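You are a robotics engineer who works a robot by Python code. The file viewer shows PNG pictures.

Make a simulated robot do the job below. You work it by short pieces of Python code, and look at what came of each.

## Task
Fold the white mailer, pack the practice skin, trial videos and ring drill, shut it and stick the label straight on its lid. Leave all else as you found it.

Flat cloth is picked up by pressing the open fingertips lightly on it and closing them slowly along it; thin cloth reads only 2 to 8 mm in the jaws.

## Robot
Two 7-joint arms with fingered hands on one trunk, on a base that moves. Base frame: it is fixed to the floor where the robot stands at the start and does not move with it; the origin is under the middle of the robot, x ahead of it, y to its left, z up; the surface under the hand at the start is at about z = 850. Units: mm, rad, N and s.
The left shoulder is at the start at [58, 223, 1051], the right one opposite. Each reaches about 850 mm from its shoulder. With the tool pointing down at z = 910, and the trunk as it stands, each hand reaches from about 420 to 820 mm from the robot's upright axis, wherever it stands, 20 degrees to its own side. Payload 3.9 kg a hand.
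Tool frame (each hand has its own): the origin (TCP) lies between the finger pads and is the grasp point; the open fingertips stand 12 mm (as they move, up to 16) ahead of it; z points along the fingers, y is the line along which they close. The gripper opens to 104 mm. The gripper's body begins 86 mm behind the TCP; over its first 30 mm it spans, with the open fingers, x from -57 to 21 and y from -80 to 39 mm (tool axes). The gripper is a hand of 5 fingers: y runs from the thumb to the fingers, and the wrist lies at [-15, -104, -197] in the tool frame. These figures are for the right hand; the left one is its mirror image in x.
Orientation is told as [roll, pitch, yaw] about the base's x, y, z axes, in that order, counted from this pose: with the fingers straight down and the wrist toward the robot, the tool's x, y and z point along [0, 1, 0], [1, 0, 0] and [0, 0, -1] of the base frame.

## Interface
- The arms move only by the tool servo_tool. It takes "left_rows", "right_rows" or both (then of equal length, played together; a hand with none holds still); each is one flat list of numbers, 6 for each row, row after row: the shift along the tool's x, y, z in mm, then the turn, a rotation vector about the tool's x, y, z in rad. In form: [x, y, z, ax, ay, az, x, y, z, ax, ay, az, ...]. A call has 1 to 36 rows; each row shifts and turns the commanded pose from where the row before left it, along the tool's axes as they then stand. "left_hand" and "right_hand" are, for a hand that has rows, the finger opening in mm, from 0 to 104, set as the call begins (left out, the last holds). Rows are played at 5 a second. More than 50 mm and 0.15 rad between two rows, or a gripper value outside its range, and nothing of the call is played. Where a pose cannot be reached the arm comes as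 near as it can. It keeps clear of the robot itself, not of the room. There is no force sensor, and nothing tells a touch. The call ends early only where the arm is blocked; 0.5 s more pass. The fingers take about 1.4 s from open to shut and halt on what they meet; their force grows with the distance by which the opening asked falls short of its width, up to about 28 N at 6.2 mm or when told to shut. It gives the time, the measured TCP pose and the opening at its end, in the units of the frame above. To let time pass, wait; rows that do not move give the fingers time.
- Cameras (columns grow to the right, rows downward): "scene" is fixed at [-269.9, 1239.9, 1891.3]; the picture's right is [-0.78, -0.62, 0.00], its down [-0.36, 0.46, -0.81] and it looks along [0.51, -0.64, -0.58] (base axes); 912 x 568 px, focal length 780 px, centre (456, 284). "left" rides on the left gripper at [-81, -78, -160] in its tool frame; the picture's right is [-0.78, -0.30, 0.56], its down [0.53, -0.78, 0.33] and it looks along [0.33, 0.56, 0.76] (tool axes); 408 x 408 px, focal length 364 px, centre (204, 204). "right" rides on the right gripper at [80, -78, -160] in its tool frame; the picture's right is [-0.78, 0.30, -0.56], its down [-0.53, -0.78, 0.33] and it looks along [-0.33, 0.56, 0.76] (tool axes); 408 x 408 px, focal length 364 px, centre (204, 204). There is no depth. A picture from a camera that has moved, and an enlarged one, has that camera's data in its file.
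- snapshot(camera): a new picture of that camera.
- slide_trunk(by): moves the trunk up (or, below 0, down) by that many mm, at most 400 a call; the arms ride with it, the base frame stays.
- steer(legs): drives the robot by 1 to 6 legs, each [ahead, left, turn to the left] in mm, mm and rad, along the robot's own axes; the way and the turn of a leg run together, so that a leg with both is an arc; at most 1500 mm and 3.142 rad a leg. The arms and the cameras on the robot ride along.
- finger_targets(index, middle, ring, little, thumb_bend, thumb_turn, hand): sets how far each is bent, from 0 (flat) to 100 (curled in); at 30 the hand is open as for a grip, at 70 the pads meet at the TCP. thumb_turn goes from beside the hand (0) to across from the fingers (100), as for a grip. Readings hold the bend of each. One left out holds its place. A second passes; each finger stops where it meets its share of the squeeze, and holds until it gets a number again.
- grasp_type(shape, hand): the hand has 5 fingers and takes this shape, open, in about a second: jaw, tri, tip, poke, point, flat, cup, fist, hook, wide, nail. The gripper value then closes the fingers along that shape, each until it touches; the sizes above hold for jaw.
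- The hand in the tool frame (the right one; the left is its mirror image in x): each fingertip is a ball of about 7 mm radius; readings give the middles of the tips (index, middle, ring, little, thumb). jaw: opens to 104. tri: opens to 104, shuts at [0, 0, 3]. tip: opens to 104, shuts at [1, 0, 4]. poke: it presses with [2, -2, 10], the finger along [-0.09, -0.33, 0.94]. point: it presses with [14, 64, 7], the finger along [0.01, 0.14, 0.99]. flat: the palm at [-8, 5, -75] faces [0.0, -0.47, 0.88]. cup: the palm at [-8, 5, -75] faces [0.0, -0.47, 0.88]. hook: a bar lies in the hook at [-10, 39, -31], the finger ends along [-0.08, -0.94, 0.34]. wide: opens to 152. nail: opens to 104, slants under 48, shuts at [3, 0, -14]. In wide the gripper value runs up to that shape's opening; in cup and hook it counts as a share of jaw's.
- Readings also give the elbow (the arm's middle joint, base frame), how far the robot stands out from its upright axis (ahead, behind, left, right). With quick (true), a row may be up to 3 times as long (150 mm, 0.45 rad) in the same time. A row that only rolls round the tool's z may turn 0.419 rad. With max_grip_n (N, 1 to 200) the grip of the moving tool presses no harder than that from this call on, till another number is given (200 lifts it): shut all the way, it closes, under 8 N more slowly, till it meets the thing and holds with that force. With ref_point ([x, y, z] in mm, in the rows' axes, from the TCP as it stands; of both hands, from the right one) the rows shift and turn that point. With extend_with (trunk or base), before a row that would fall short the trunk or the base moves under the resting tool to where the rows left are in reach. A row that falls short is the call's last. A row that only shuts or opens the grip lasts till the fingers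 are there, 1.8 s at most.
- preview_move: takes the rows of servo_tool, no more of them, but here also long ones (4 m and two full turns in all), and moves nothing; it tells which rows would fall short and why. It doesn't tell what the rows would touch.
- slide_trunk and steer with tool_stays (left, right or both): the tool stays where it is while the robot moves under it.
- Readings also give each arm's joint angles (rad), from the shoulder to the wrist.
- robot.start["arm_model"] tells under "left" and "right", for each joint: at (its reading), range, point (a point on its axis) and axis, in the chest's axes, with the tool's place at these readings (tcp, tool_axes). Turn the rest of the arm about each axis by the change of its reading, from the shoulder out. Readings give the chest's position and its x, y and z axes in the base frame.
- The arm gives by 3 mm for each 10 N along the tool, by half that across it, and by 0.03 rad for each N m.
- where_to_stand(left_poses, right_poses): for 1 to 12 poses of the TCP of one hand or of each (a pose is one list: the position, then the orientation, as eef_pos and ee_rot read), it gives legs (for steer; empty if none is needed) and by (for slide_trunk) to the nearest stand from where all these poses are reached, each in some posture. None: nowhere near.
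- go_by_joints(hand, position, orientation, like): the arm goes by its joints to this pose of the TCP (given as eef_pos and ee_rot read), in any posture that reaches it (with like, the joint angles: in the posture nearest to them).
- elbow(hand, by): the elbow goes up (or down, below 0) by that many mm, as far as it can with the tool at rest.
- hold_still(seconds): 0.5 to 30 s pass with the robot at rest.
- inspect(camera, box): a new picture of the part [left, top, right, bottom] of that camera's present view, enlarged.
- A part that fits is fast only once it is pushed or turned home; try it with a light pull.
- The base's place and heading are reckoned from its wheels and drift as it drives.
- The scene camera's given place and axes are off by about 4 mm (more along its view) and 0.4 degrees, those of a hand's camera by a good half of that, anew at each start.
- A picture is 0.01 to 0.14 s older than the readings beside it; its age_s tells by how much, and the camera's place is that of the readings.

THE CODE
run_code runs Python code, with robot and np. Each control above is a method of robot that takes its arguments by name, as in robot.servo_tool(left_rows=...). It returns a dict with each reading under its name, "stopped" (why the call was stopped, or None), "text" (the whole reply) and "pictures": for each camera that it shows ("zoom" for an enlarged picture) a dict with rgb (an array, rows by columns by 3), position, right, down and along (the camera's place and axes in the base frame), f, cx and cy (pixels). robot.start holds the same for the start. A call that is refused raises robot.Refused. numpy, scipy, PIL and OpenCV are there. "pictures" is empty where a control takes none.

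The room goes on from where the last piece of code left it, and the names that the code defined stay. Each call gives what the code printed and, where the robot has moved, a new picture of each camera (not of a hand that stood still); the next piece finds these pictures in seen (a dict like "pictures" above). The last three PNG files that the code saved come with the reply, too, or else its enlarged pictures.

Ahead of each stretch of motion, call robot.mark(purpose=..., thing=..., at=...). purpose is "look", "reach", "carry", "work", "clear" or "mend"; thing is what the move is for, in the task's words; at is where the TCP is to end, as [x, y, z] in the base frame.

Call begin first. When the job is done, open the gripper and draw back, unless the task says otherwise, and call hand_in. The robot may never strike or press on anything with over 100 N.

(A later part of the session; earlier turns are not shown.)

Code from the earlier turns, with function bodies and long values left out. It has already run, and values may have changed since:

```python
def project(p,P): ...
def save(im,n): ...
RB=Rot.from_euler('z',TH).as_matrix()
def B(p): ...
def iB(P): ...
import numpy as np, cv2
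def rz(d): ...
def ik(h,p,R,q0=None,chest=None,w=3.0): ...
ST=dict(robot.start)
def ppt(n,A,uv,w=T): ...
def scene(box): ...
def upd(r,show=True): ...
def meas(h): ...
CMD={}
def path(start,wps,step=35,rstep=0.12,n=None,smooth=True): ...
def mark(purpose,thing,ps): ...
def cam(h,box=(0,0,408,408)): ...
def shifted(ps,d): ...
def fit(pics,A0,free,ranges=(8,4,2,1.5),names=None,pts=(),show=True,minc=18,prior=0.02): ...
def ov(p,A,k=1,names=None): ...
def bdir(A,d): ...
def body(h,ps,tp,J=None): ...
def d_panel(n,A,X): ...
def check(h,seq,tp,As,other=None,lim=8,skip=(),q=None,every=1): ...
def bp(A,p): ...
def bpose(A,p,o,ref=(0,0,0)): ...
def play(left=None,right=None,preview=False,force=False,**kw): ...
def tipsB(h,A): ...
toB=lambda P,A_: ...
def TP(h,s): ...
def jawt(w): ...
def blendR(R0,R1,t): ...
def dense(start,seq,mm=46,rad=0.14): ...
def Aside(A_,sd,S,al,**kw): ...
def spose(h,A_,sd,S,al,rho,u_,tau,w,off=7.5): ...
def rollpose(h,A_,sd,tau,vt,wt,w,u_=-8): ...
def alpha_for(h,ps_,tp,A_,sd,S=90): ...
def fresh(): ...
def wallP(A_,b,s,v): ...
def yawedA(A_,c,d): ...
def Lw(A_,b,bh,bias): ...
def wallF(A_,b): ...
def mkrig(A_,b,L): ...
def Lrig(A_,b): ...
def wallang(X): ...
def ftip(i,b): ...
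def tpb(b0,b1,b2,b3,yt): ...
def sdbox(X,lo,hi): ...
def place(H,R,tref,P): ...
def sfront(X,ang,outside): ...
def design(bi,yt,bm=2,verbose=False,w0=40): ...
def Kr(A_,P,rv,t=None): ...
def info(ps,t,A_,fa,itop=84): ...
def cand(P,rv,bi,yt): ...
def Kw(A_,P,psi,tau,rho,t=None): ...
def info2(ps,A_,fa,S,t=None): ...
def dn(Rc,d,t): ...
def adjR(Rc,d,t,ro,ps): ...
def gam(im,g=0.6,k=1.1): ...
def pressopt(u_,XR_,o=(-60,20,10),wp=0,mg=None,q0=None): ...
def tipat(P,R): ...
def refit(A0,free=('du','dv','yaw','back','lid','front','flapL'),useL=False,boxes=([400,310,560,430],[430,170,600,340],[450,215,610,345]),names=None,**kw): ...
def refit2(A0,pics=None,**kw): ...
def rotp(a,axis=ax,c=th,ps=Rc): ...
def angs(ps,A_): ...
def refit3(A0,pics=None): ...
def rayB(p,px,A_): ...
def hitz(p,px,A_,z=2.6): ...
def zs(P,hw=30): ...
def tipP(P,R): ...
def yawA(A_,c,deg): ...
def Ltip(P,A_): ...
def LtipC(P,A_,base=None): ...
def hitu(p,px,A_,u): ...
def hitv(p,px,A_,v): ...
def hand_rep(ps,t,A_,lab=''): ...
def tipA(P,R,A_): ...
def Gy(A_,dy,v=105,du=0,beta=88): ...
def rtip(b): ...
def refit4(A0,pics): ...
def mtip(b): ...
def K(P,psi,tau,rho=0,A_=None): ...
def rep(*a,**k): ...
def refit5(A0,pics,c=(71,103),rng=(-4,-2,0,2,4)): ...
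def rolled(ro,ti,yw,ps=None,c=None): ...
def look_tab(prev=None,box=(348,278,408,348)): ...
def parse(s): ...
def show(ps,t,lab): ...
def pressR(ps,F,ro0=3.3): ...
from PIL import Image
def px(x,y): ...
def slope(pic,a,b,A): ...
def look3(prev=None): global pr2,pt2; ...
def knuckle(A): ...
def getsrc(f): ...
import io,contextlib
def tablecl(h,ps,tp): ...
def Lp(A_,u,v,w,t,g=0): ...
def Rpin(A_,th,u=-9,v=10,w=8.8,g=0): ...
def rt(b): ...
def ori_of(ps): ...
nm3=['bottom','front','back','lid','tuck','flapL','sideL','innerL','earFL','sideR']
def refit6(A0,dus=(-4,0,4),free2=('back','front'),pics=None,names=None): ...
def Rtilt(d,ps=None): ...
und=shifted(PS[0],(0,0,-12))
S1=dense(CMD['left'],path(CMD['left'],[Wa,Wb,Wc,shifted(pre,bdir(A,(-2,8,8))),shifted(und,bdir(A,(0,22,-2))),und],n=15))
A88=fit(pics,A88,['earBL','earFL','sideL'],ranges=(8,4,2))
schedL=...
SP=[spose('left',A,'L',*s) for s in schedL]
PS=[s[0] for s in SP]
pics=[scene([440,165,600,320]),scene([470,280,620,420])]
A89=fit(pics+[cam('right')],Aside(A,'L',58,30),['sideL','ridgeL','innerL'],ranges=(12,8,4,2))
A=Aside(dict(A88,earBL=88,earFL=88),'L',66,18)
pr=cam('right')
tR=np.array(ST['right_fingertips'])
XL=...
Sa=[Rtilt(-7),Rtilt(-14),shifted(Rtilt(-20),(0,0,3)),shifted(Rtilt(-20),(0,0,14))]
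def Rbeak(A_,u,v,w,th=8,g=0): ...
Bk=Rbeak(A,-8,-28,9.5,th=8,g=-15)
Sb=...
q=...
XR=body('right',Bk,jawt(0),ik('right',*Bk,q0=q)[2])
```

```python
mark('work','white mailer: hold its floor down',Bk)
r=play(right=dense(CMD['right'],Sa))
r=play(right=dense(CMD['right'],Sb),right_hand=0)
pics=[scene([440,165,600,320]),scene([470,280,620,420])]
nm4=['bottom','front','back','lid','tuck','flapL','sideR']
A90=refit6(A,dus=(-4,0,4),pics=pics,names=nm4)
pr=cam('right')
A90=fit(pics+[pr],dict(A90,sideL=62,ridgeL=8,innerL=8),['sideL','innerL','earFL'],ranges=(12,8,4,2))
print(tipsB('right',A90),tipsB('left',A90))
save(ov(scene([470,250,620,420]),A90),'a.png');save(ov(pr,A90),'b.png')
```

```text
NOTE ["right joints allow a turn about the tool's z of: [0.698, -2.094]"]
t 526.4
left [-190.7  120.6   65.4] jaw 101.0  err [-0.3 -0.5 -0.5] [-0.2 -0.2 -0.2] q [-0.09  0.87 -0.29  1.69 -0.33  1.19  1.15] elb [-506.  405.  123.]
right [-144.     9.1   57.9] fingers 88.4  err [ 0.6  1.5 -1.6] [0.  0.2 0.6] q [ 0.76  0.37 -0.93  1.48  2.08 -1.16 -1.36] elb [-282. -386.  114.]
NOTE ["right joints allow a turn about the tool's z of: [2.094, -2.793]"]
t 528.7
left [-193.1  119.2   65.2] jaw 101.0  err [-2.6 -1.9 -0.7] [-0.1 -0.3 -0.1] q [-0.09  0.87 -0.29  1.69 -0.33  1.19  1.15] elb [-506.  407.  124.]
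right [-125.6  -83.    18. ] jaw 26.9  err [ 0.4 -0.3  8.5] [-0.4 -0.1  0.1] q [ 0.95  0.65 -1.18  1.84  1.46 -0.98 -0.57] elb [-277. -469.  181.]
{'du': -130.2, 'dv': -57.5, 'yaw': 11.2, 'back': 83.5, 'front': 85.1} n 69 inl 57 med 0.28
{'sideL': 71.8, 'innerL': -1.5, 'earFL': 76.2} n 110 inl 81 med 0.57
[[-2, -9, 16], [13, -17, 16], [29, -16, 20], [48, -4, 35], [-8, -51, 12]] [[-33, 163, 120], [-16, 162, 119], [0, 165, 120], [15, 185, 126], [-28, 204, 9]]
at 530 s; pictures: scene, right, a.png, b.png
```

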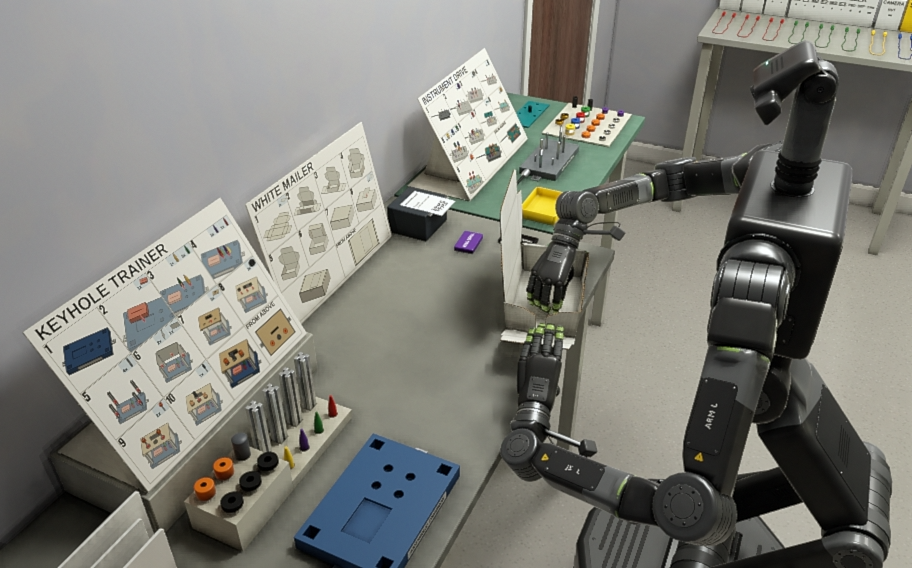

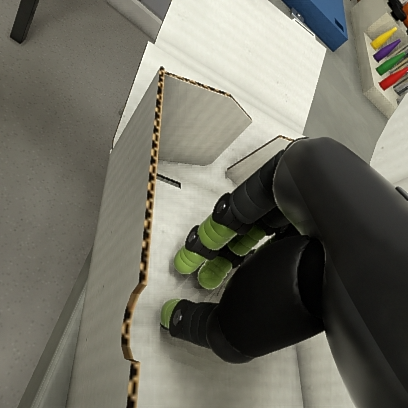

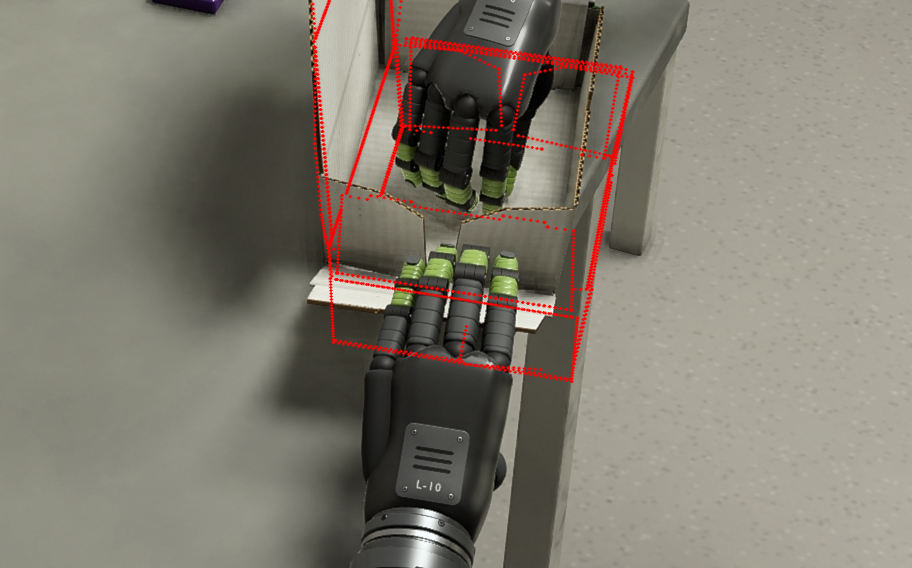

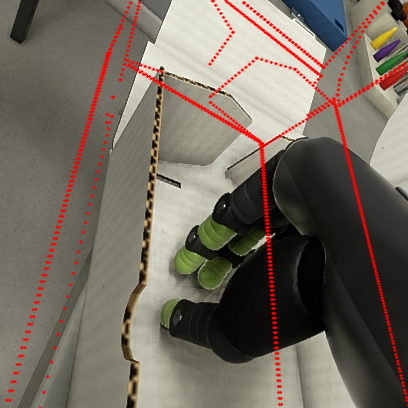

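```python
fresh()
pics=[scene([440,150,610,300]),scene([470,250,620,380])]
pr=cam('right');pl=cam('left')
out=[]
for dv,du in ((-40,14),(-55,20),(-70,26),(-55,32)):
    t=dict(A,dv=A['dv']+dv,du=A['du']+du,sideL=38,ridgeL=2,innerL=2,earBL=72,earFL=72)
    with contextlib.redirect_stdout(io.StringIO()):
        t=fit(pics+[pr],t,['du','dv','yaw'],names=nm4,ranges=(16,10,6,3))
    t=fit(pics+[pr],t,['du','dv','yaw','back','front'],names=nm4,ranges=(3,2,1.5));out.append(t)
A90=out[1]
save(ov(pics[1],A90),'a.png');save(ov(pr,A90),'b.png');save(scene([440,170,660,400])['rgb'],'c.png')
```

```text
{'du': -95.3, 'dv': -118.2, 'yaw': 13.7, 'back': 84.4, 'front': 85.7} n 248 inl 238 med 0.23
{'du': -89.5, 'dv': -125.7, 'yaw': 13.7, 'back': 85.2, 'front': 82.6} n 263 inl 244 med 0.32
{'du': -89.5, 'dv': -125.7, 'yaw': 13.7, 'back': 85.2, 'front': 82.6} n 263 inl 244 med 0.32
{'du': -93.7, 'dv': -119.8, 'yaw': 13.7, 'back': 84.7, 'front': 84.9} n 253 inl 247 med 0.23
at 530 s; pictures: scene, a.png, b.png, c.png
```

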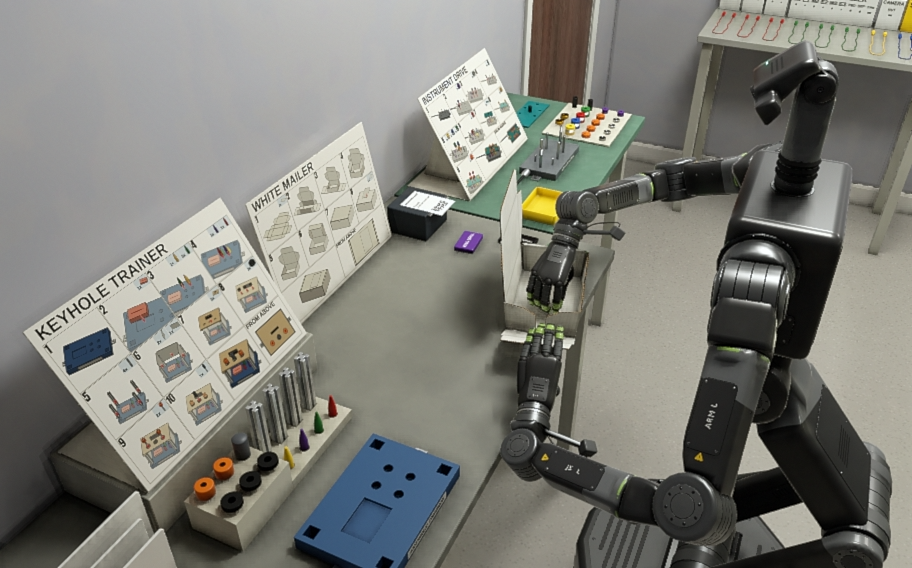

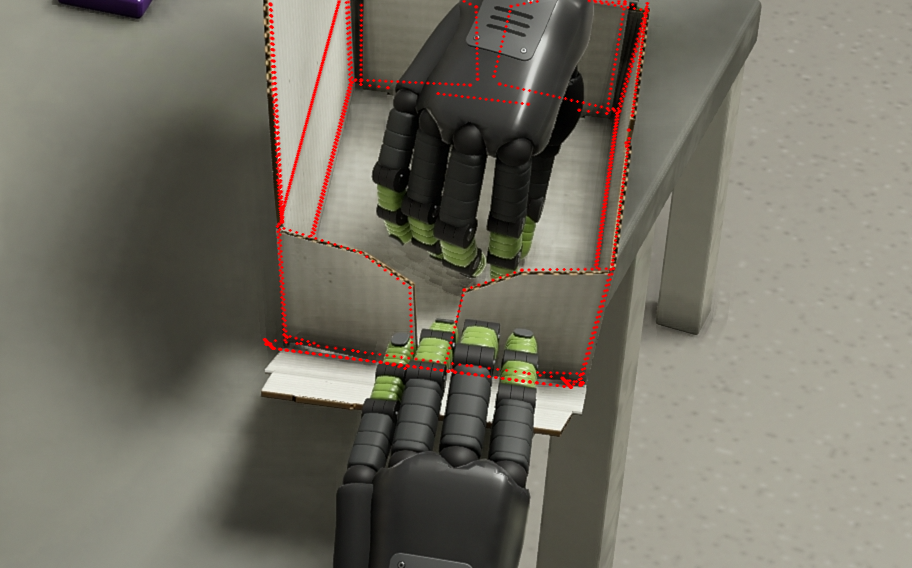

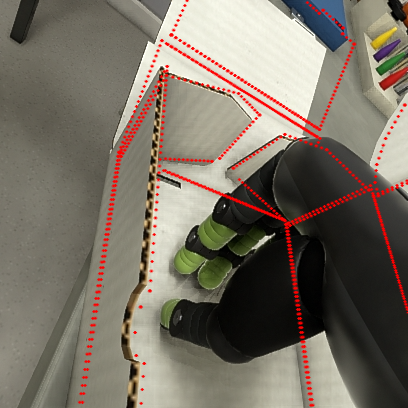

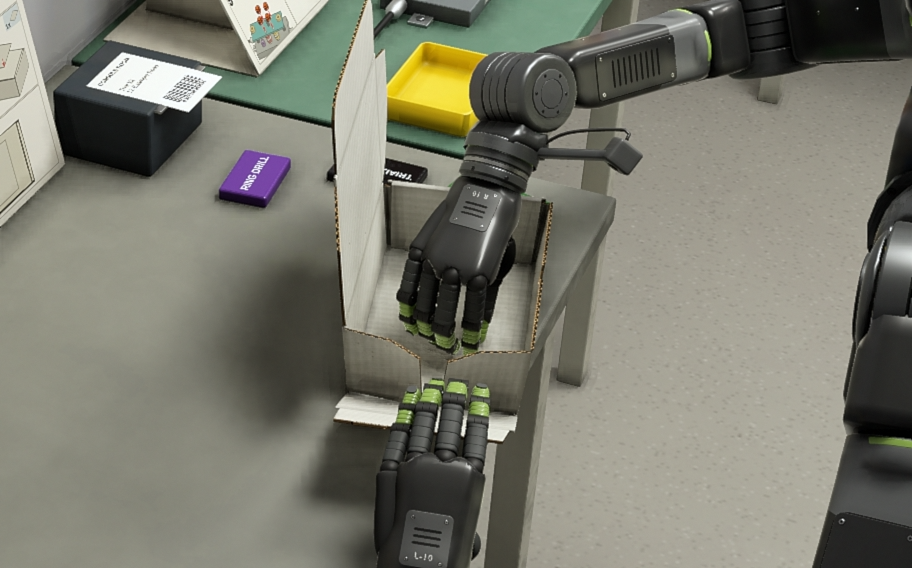

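```python
pr2=cam('right',(90,0,330,240))
t=dict(out[3],sideL=28,ridgeL=1,innerL=1)
t=fit(pics+[pr,pr2],t,['sideL','innerL'],names=['sideL','innerL'],ranges=(12,8,4,2))
t=fit(pics+[pr,pr2],t,['earBL','earFL'],names=['earBL','earFL'],ranges=(6,3,2))
A90=fit(pics+[pr,pr2],t,['du','dv','yaw','back','front','sideL','innerL','earBL','earFL'],ranges=(3,2,1.5))
print(tipsB('right',A90),tipsB('left',A90))
for n,su in (('earFL',-1),('earBL',1)):
    c=ppt(n,A90,(su*75,176),0);print(n,np.round(toB(c,A90),1),d_panel('sideL',A90,np.array([[*c,0,0]])))
save(ov(pr2,A90),'a.png');save(pl['rgb'],'b.png');save(pr2['rgb'],'c.png')
```

```text
{'sideL': 29.6, 'innerL': 4.1} n 147 inl 77 med 0.96
{'earBL': 81.5, 'earFL': 79.2} n 75 inl 45 med 0.59
{'du': -92.6, 'dv': -120.5, 'yaw': 13.8, 'back': 84.8, 'front': 84.0, 'sideL': 29.0, 'innerL': 5.1, 'earBL': 79.9, 'earFL': 76.4} n 507 inl 439 med 0.32
[[-24, 61, 16], [-9, 53, 16], [7, 53, 20], [26, 64, 35], [-32, 19, 12]] [[-47, 235, 120], [-31, 233, 119], [-14, 235, 120], [2, 254, 126], [-41, 275, 9]]
earFL [ -9.7 127.4  11.8] [2.21073929]
earBL [  8.7 123.5  11. ] [3.39538745]
at 530 s; pictures: a.png, b.png, c.png
```

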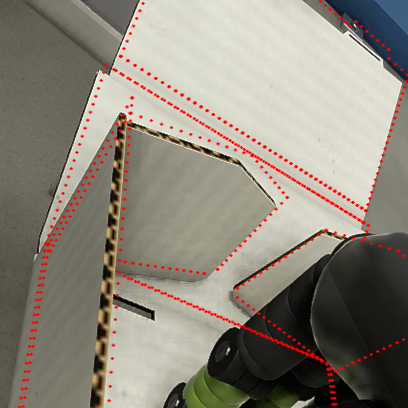

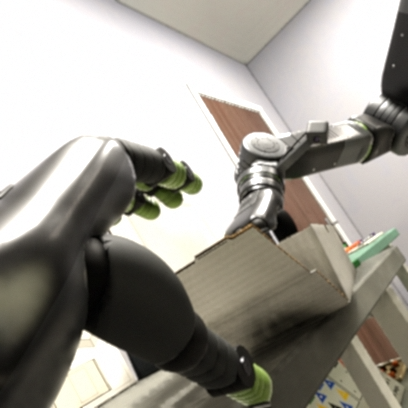

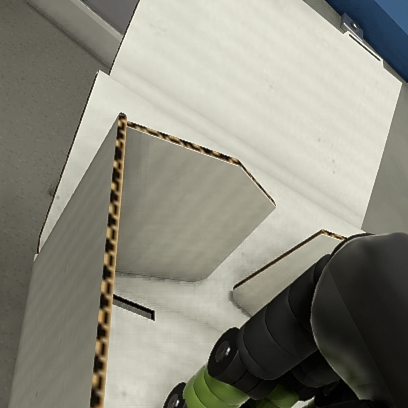

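```python
A=dict(A90,ridgeL=2,innerL=3)
Bk=Rbeak(A,-8,-26,11.5,th=8,g=-15)
m=meas('right');c0=toB(iB(m[0]),A);print(np.round(c0))
Sb=[(B(bp(A,(c0[0],c0[1]-2,24))),m[1]),(B(bp(A,(-18,14,30))),m[1]),Rbeak(A,-10,-18,28,th=8,g=-15),Rbeak(A,-8,-26,18,th=8,g=-15),Bk]
XR=body('right',Bk,jawt(0),ik('right',*Bk,q0=np.array(ST['right_joint angles']))[2])
check('right',Sb,jawt(0),A,lim=6,q=np.array(ST['right_joint angles']))
schedL=[(29,6,56,-34,72,50),(38,14,54,-30,72,50),(50,22,52,-24,70,50),(62,28,50,-16,68,50),(72,34,50,-10,66,50),(80,42,50,-6,64,50)]
SP=[spose('left',A,'L',*s) for s in schedL];PS=[s[0] for s in SP]
q=np.array(ST['left_joint angles'])
und=shifted(PS[0],bdir(A,(0,6,-8)))
c=CMD['left']
Wa=shifted(c,bdir(A,(0,30,2)));Wb=shifted(und,bdir(A,(-2,34,6)))
S1=dense(c,path(c,[Wa,Wb,und],n=6))
for i,s in enumerate(S1):
    print(np.round(toB(iB(s[0]),A)),end=' ');q=check('left',[s],TP('left',jawt(max(50,104-11*i))),[A],lim=10,q=q,other=XR)
for (ps_,At),s in zip(SP,schedL):
    print(s[:2],'TCP',np.round(toB(iB(ps_[0]),A)),end=' ');q=check('left',[ps_],TP('left',jawt(s[5])),[At],lim=10,q=q,other=XR)
A9=Aside(dict(A,earBL=90,earFL=90),'L',90,20)
RL=[(62,131,62),(55,126,59),(47,125,57),(39,125,55),(31,125,53),(23,125,52),(15,125,50),(8,125,48),(1,125,45)]
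PR_=[rollpose('left',A9,'L',*x,50,u_=-14) for x in RL]
for ps_ in PR_:
    al=alpha_for('left',ps_,TP('left',jawt(50)),A9,'L')
    print('al',al,'fing',np.round(toB(iB(ps_[0]+ps_[1]@TP('left',jawt(50))[1]),A)),end=' ');q=check('left',[ps_],TP('left',jawt(50)),[Aside(A9,'L',90,al)],lim=5,q=q,other=XR)
play(left=dense(c,S1+PS+PR_),preview=True)
Image.fromarray(pl['rgb']).resize((50,50)).save('a.png')
```

```text
[-23.  44.  18.]
0  [ 1.   0.6 -1.2  1.8  1.5 -1.  -0.6] elb [-279. -469.  182.] 
1  [ 1.   0.7 -1.1  1.8  1.5 -1.  -0.6] elb [-286. -482.  188.] 
2  [ 0.9  0.7 -1.1  1.7  1.6 -1.1 -0.8] elb [-293. -491.  189.] 
3  [ 0.9  0.7 -1.1  1.7  1.6 -1.1 -0.8] elb [-297. -492.  185.] idx-bottom:5 mid-bottom:5 thumb-bottom:3 thumb-table:5
4  [ 0.9  0.7 -1.1  1.7  1.6 -1.1 -0.8] elb [-299. -490.  180.] idx-bottom:-1 mid-bottom:-1 ring-bottom:3 thumb-bottom:-4 idx-table:1 mid-table:1 ring-table:5 thumb-table:-2
[-36. 280.  68.] 0  [-0.1  0.9 -0.3  1.7 -0.2  1.2  1.1] elb [-505.  421.  142.] 
[-38. 288.  67.] 0  [-0.1  1.  -0.4  1.6 -0.2  1.2  1.1] elb [-505.  430.  154.] 
[-44. 290.  49.] 0  [-0.1  1.  -0.4  1.6 -0.1  1.3  1. ] elb [-503.  428.  151.] 
[-47. 288.  33.] 0  [-0.1  1.  -0.5  1.6 -0.1  1.3  0.9] elb [-500.  425.  147.] 
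[-47. 276.  29.] 0  [-0.   1.  -0.5  1.6 -0.1  1.3  0.9] elb [-494.  423.  145.] 
[-45. 254.  28.] 0  [ 0.   0.9 -0.6  1.6 -0.1  1.2  0.9] elb [-485.  417.  138.] idx-innerL:2 mid-innerL:-2 ring-innerL:3
(29, 6) TCP [-45. 248.  36.] 0  [ 0.   1.  -0.6  1.6 -0.1  1.2  0.9] elb [-483.  420.  142.] idx-innerL:-6 mid-innerL:-8 ring-innerL:-4 lit-innerL:6
(38, 14) TCP [-41. 231.  58.] 0  [ 0.1  1.  -0.6  1.7 -0.1  1.1  0.9] elb [-477.  423.  147.] idx-innerL:-2 mid-innerL:-6 ring-innerL:-0
(50, 22) TCP [-35. 204.  80.] 0  [ 0.1  1.  -0.7  1.8 -0.1  1.   1. ] elb [-465.  424.  150.] idx-innerL:0 mid-innerL:-1 ring-innerL:3
(62, 28) TCP [-27. 176.  93.] 0  [ 0.2  1.  -0.7  1.8 -0.1  0.9  1. ] elb [-447.  419.  147.] idx-innerL:0 mid-innerL:0 ring-innerL:4
(72, 34) TCP [-21. 150.  98.] 0  [ 0.3  0.9 -0.8  1.8 -0.2  0.8  1.1] elb [-429.  412.  144.] idx-innerL:0 mid-innerL:0 ring-innerL:4
(80, 42) TCP [-17. 126.  98.] 0  [ 0.4  0.9 -0.8  1.8 -0.2  0.7  1.1] elb [-412.  404.  141.] thumb-earFL:2 thumb-sideL:1 thumb-ridgeL:1 idx-innerL:0 mid-innerL:0 ring-innerL:4 thumb-innerL:6
al 31.0 fing [ -3. 100. 119.] 0  [ 0.4  0.9 -0.9  1.8 -0.3  0.6  1.1] elb [-404.  402.  143.] idx-innerL:0 mid-innerL:0 ring-innerL:4
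al 49.0 fing [ -3.  88. 112.] 0  [ 0.6  0.9 -1.   1.9 -0.3  0.5  1.3] elb [-386.  410.  164.] thumb-sideL:1 idx-innerL:0 mid-innerL:0 ring-innerL:5
al 63.0 fing [ -3.  80. 104.] 0  [ 0.8  1.  -1.2  1.9 -0.5  0.4  1.4] elb [-362.  418.  196.] thumb-earFL:4 thumb-sideL:0 idx-innerL:0 mid-innerL:0 ring-innerL:4
al 77.0 fing [-3. 74. 95.] 0  [ 1.   1.  -1.5  2.  -0.6  0.3  1.7] elb [-333.  420.  236.] thumb-earFL:4 thumb-sideL:0 idx-innerL:1 mid-innerL:1 ring-innerL:5
al 90.0 fing [-3. 69. 86.] 0  [ 1.4  0.9 -1.8  2.  -0.7  0.2  1.9] elb [-301.  412.  286.] thumb-earFL:4 thumb-sideL:0 idx-innerL:1 mid-innerL:1 ring-innerL:5
al 101.0 fing [-3. 65. 76.] 0  [ 1.7  0.8 -2.1  2.  -0.7  0.1  2.1] elb [-266.  386.  349.] thumb-earFL:4 thumb-sideL:0 idx-innerL:1 mid-innerL:1 ring-innerL:5
al 112.0 fing [-3. 62. 66.] 0  [ 1.9  0.6 -2.4  2.  -0.5  0.1  2. ] elb [-240.  344.  407.] thumb-earFL:4 thumb-sideL:0 idx-innerL:1 mid-innerL:1 ring-innerL:5
al 120.0 fing [-3. 60. 56.] 0  [ 2.   0.5 -2.5  2.  -0.3  0.   2. ] elb [-227.  301.  446.] thumb-earFL:4 thumb-sideL:0 idx-innerL:0 mid-innerL:0 ring-innerL:4
al 129.0 fing [-3. 60. 45.] 0  [ 2.1  0.3 -2.5  2.  -0.5  0.1  2.2] elb [-219.  257.  472.] thumb-earFL:4 thumb-sideL:0 idx-innerL:0 mid-innerL:0 ring-innerL:4
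PREVIEW: every row is in reach
at 530 s; pictures: scene, a.png
```

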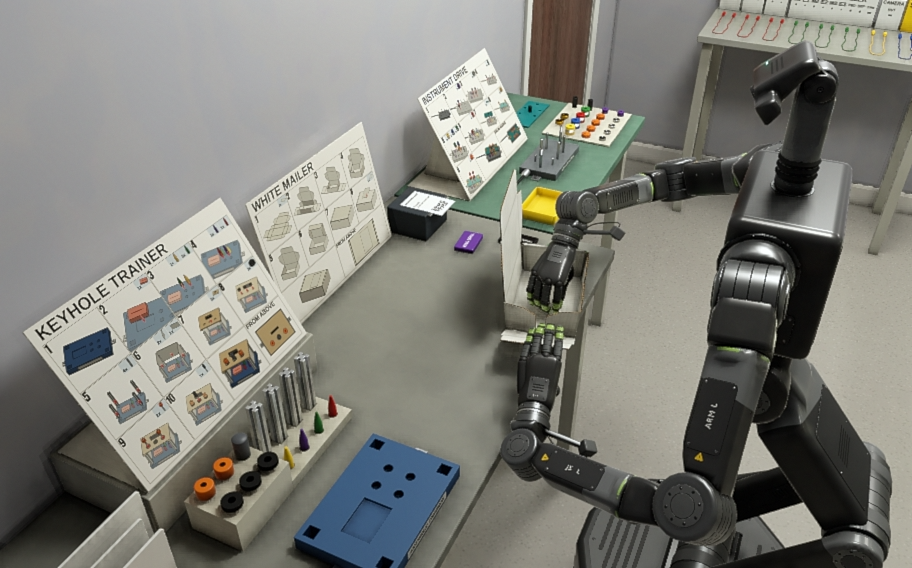

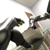

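```python
mark('mend','white mailer: pin it again and get under the left side panel',und)
r=play(left=[c]+S1,right=dense(CMD['right'],Sb),left_hand=50,right_hand=0)
pics=[scene([440,150,610,300]),scene([470,250,620,380])]
pr=cam('right')
A91=fit(pics+[pr],A,['du','dv','yaw','sideL','innerL'],ranges=(6,3,2,1.5))
print(tipsB('right',A91),tipsB('left',A91))
save(ov(pics[1],A91),'a.png')
```

```text
NOTE ["left joints allow a turn about the tool's z of: [6.283, -4.887]", "right joints allow a turn about the tool's z of: [2.269, -2.618]"]
t 531.8
left [-197.9  117.3   29.5] jaw 49.8  err [-0.9  1.4  1.7] [ 0.  -0.2 -0.3] q [-0.1   0.79 -0.3   1.59 -0.35  1.26  1.08] elb [-512.  385.  103.]
right [ -94.3 -147.2   14.3] jaw 0.0  err [-0.1  0.5  2.8] [ 0.2 -0.3  0.2] q [ 0.94  0.75 -1.12  1.72  1.67 -1.03 -0.85] elb [-293. -498.  191.]
{'du': -91.1, 'dv': -113.9, 'yaw': 13.7, 'sideL': 31.0, 'innerL': 2.3} n 549 inl 475 med 0.38
[[-17, -26, 10], [-3, -31, 11], [15, -36, 15], [31, -38, 27], [-10, -31, 14]] [[-55, 235, 59], [-38, 236, 59], [-22, 240, 61], [-8, 251, 67], [-49, 257, -3]]
at 532 s; pictures: scene, right, left, a.png
```

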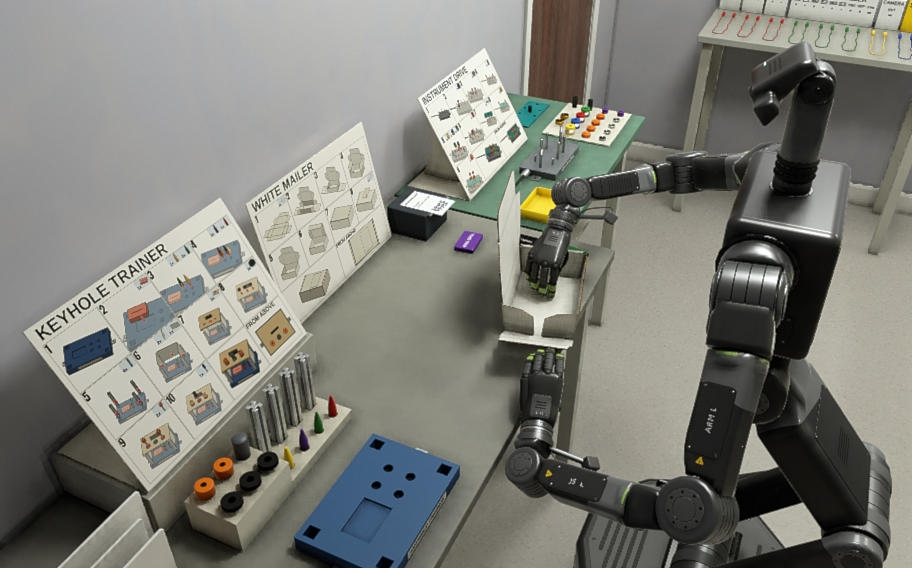

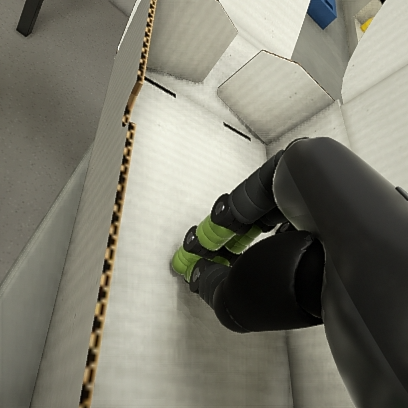

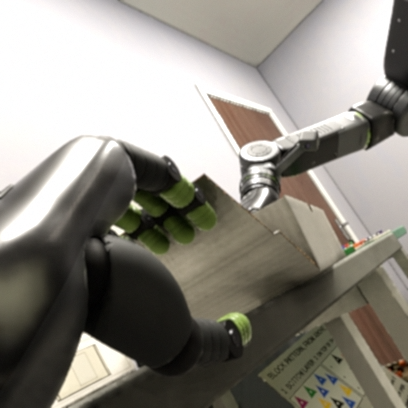

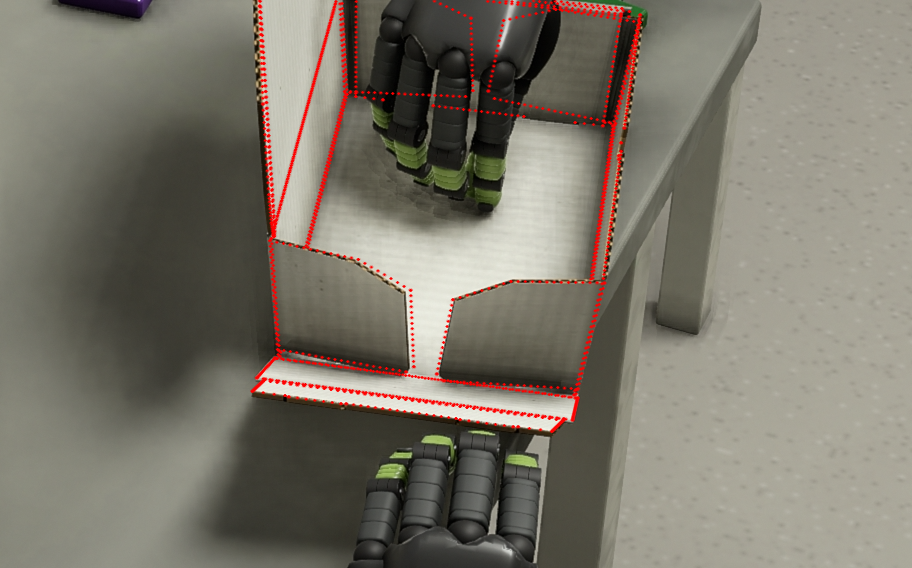

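```python
A=dict(A91)
SP=[spose('left',A,'L',*s) for s in schedL];PS=[s[0] for s in SP]
mark('work','white mailer: fold the left side wall up',PS[-1])
r=play(left=dense(CMD['left'],path(CMD['left'],PS,n=10)),right=[shifted(CMD['right'],(0,0,-1.0))])
pics=[scene([440,150,610,300]),scene([470,250,620,380])]
pr=cam('right');pl=cam('left')
A92=fit(pics+[pr],Aside(dict(A,earBL=88,earFL=88),'L',85,30),['du','dv','yaw','sideL','innerL'],ranges=(10,6,3,2,1.5))
print(tipsB('right',A92),tipsB('left',A92))
save(ov(pics[1],A92),'a.png')
```

```text
NOTE ["left joints allow a turn about the tool's z of: [4.363, -3.316]", "right joints allow a turn about the tool's z of: [2.269, -2.618]"]
t 534.3
left [-141.2    4.6  100.8] jaw 49.8  err [-3.8 -0.2  3. ] [-0.2 -0.   0. ] q [ 0.22  0.78 -0.55  1.86 -0.54  0.76  1.38] elb [-439.  382.  105.]
right [ -94.  -146.9   14.2] jaw 0.0  err [0.2 0.7 3.7] [ 0.2 -0.3  0.2] q [ 0.94  0.75 -1.12  1.72  1.67 -1.03 -0.85] elb [-293. -498.  191.]
{'du': -90.0, 'dv': -116.8, 'yaw': 13.4, 'sideL': 91.3, 'innerL': -3.8} n 432 inl 365 med 0.4
[[-17, -23, 10], [-3, -28, 11], [15, -33, 15], [31, -35, 27], [-10, -28, 14]] [[-28, 112, 128], [-11, 113, 128], [6, 116, 131], [20, 126, 138], [-22, 141, 70]]
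at 534 s; pictures: scene, left, a.png
```

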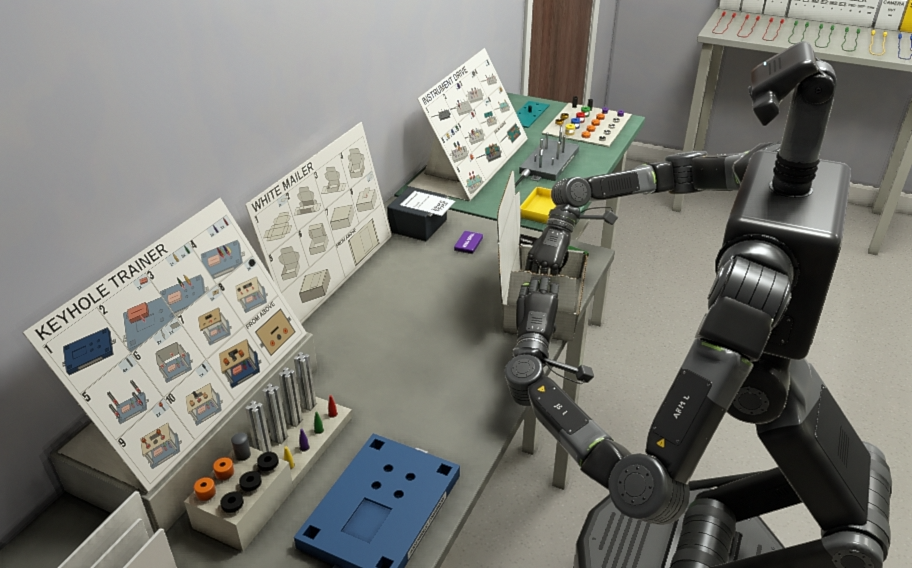

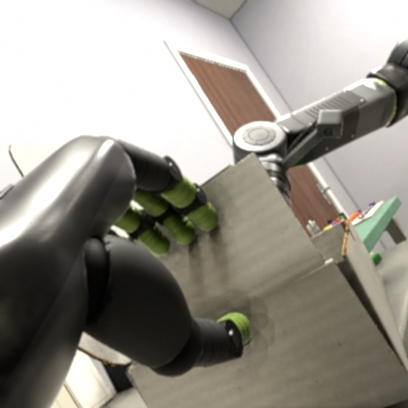

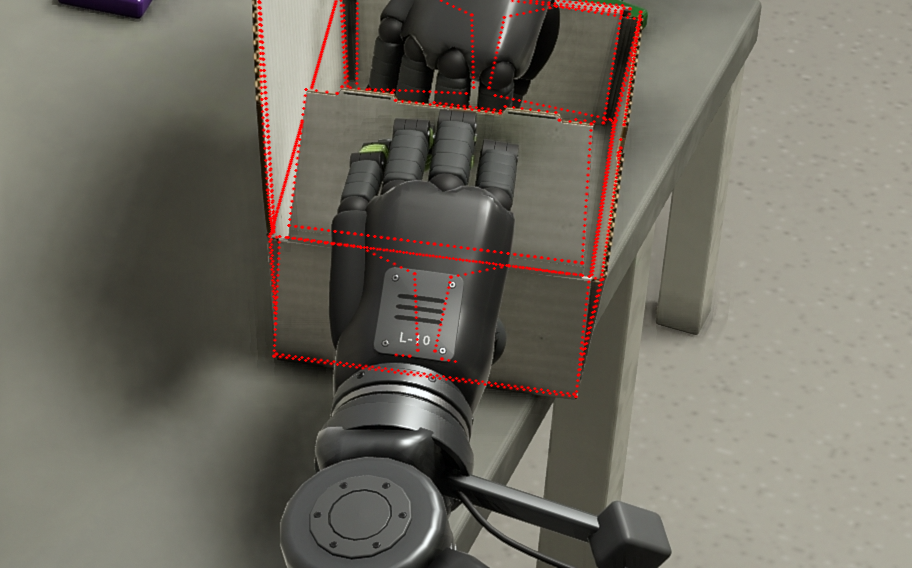

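```python
A=dict(A92,du=-90.6,dv=-115.3,yaw=13.5)
A9=Aside(dict(A,earBL=90,earFL=90),'L',90,20)
us=np.linspace(-20,-42,9)
PR_=[rollpose('left',A9,'L',*x,50,u_=u) for x,u in zip(RL,us)]
mark('work','white mailer: roll the left inner wall over',PR_[-1])
r=play(left=dense(CMD['left'],PR_))
PR3=[rollpose('left',A9,'L',0,125,wt,w_,u_=-42) for wt,w_ in [(42,40),(39,30),(37,26)]]
r=play(left=PR3,left_hand=26)
fresh()
pr=cam('right');pl=cam('left')
print(ST['left_width'],tipsB('right',A9),tipsB('left',A9))
x=np.array(project(pr,B(bp(A9,(-10,105,25))))).ravel();print(x)
p=cam('right',(120,0,320,200));save(p['rgb'],'a.png')
save(scene([470,250,620,380])['rgb'],'b.png')
```

```text
NOTE ["left joints allow a turn about the tool's z of: [6.283, 0.0]"]
t 536.5
left [-155.2  -35.7   49.8] jaw 50.5  err [-2.3 -0.2  0.2] [ 0.1 -0.3  0.2] q [ 0.87  0.63 -1.03  2.07 -1.98  1.21  3.01] elb [-287.  339.  165.]
right [ -93.9 -147.2   14.2] jaw 0.0  err [0.3 0.5 3.7] [ 0.5 -0.1  0.1] q [ 0.94  0.75 -1.12  1.72  1.67 -1.02 -0.85] elb [-295. -495.  190.]
NOTE ["left joints allow a turn about the tool's z of: [6.283, 0.0]"]
t 537.5
left [-156.2  -24.6   40.5] jaw 38.3  err [-0.6 -0.2 -0. ] [ 0.2 -0.1 -0.2] q [ 0.86  0.65 -1.04  2.07 -1.97  1.21  2.99] elb [-295.  347.  165.]
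right [ -93.8 -147.1   14.2] jaw 0.0  err [0.4 0.5 3.7] [ 0.5 -0.1  0.1] q [ 0.94  0.75 -1.12  1.72  1.67 -1.02 -0.85] elb [-295. -495.  190.]
38.3 [[-16, -24, 10], [-2, -30, 11], [16, -34, 15], [31, -37, 27], [-10, -30, 14]] [[-49, 77, 36], [-31, 76, 38], [-15, 78, 41], [0, 79, 53], [-43, 125, 39]]
[210.35082216  88.4629677 ]
at 539 s; pictures: scene, left, a.png, b.png
```

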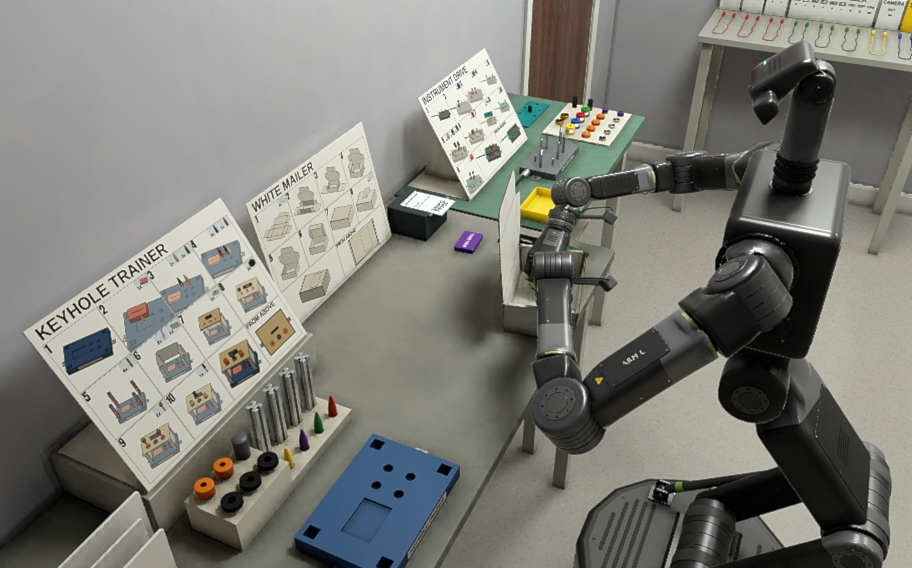

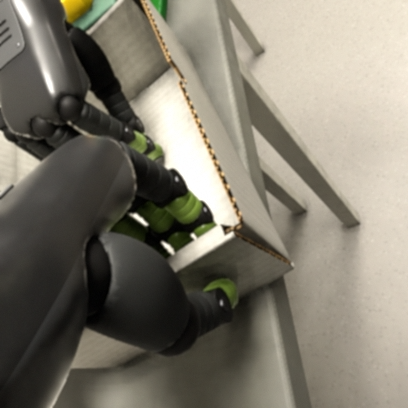

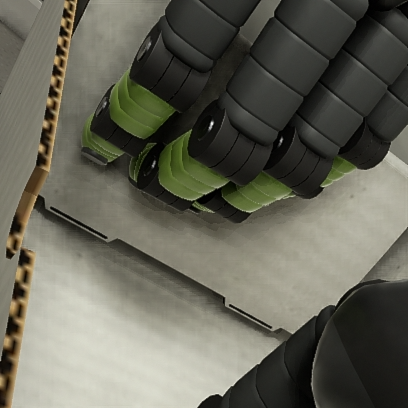

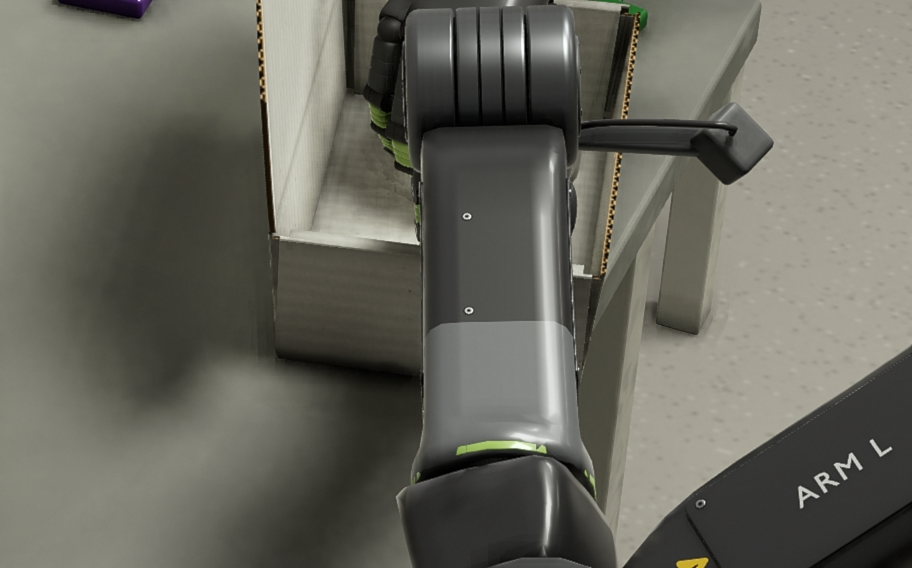

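```python
Pq=[bpose(A9,(-42,v,w),(-90,0,0)) for v,w in ((109,39),(112.5,38),(113.5,37),(113.5,37))]
r=play(left=Pq,left_hand=0,max_grip_n=14)
print(ST['left_width'],tipsB('left',A9))
p=cam('right',(120,20,300,200));Image.fromarray(p['rgb']).resize((816,816),Image.BICUBIC).save('a.png')
p=cam('left',(150,190,270,310));Image.fromarray(p['rgb']).resize((816,816),Image.BICUBIC).save('b.png')
```

```text
NOTE ["left joints allow a turn about the tool's z of: [6.109, 0.0]"]
t 539.9
left [-157.7  -17.6   40.2] jaw 20.7  err [ 0.2 -2.8  3.2] [-0.4 -0.1 -0.2] q [ 0.84  0.68 -1.03  2.08 -1.96  1.2   2.96] elb [-300.  351.  166.]
right [ -92.1 -148.    12.9] jaw 0.0  err [ 2.1 -0.3  2.4] [ 0.5 -0.2  0.1] q [ 0.94  0.75 -1.12  1.72  1.67 -1.02 -0.86] elb [-293. -495.  192.]
20.7 [[-48, 93, 37], [-31, 91, 37], [-15, 93, 40], [1, 95, 52], [-43, 122, 38]]
at 540 s; pictures: scene, left, a.png, b.png
```

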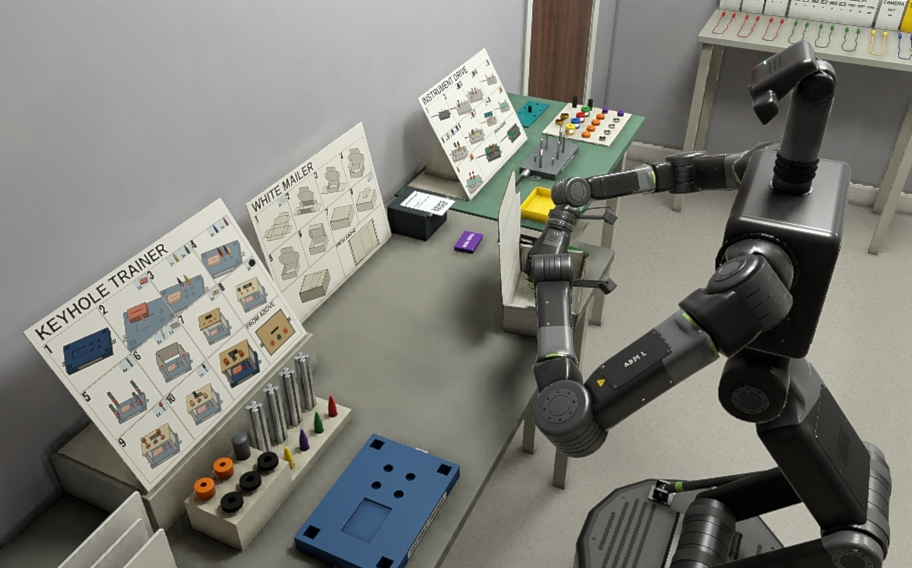

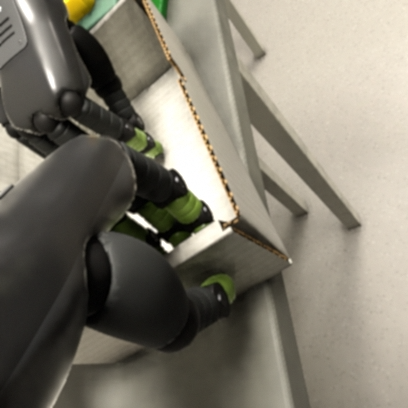

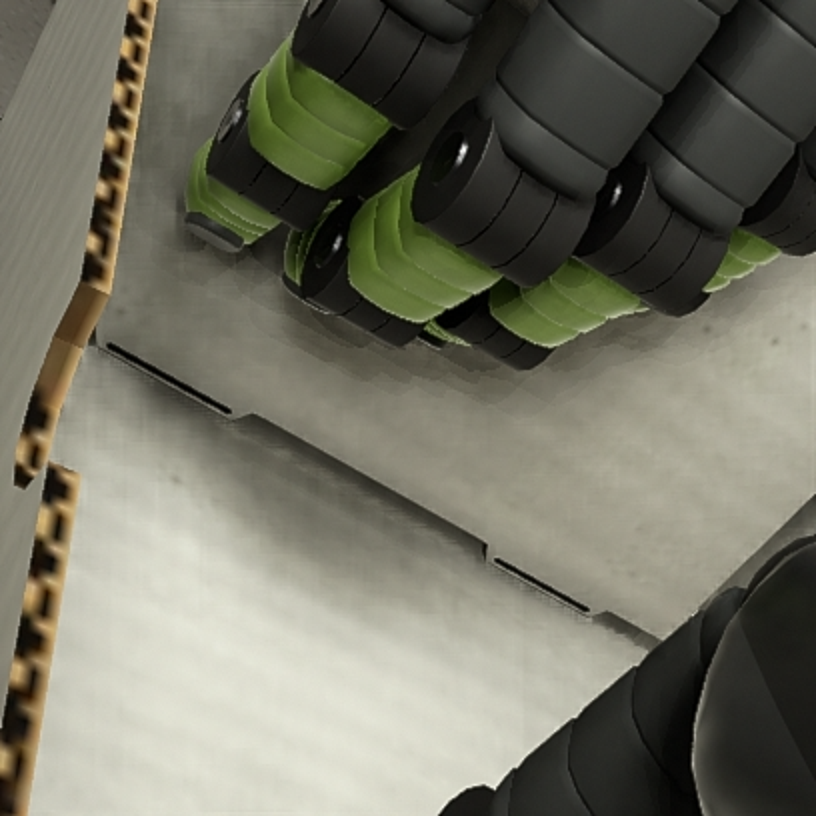

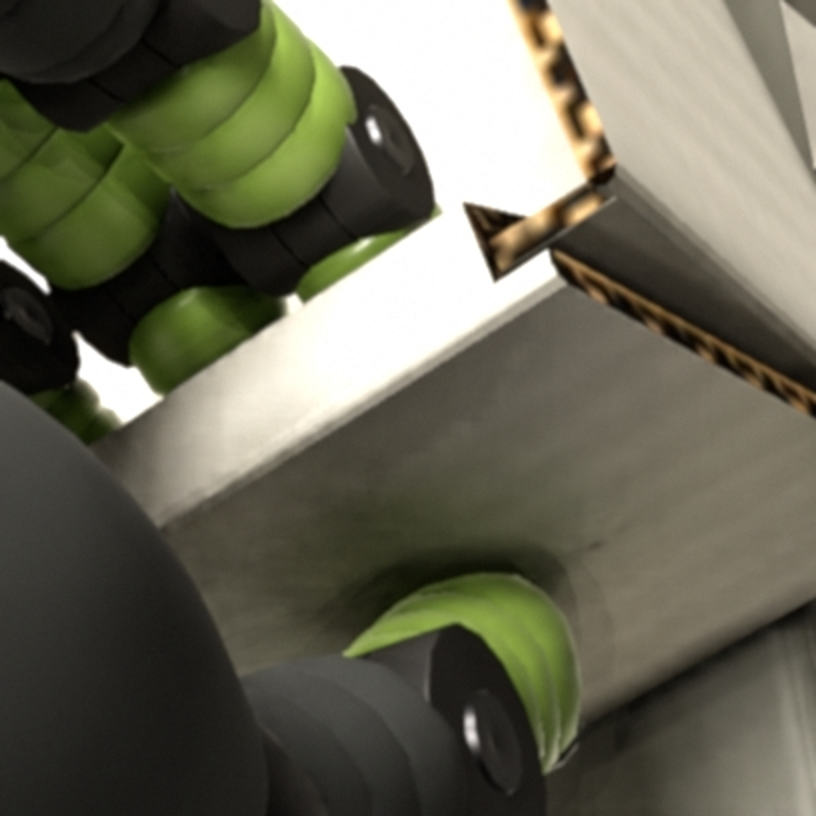

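```python
Pq=[bpose(A9,(-42,v,w),(-90,0,0)) for v,w in ((112.5,40.5),(112,42.5),(112.5,42.5),(112.5,42.5))]
r=play(left=Pq,left_hand=0,max_grip_n=14)
print(ST['left_width'],tipsB('left',A9))
p=cam('right',(120,20,300,200));Image.fromarray(p['rgb']).resize((816,816),Image.BICUBIC).save('a.png')
p=cam('left',(150,190,270,310));Image.fromarray(p['rgb']).resize((816,816),Image.BICUBIC).save('b.png')
```

```text
NOTE ["left joints allow a turn about the tool's z of: [6.109, 0.0]"]
t 541.2
left [-159.3  -17.8   41.4] jaw 20.7  err [-1.6 -2.1 -1.1] [-0.   0.2 -0.2] q [ 0.85  0.68 -1.03  2.08 -1.96  1.21  2.97] elb [-298.  351.  166.]
right [ -91.7 -147.6   13.1] jaw 0.0  err [ 2.5 -0.   2.6] [ 0.6 -0.2  0.2] q [ 0.94  0.75 -1.12  1.72  1.67 -1.02 -0.86] elb [-293. -495.  192.]
20.7 [[-50, 94, 38], [-33, 94, 38], [-17, 94, 40], [0, 97, 54], [-45, 123, 40]]
at 541 s; pictures: scene, a.png, b.png
```

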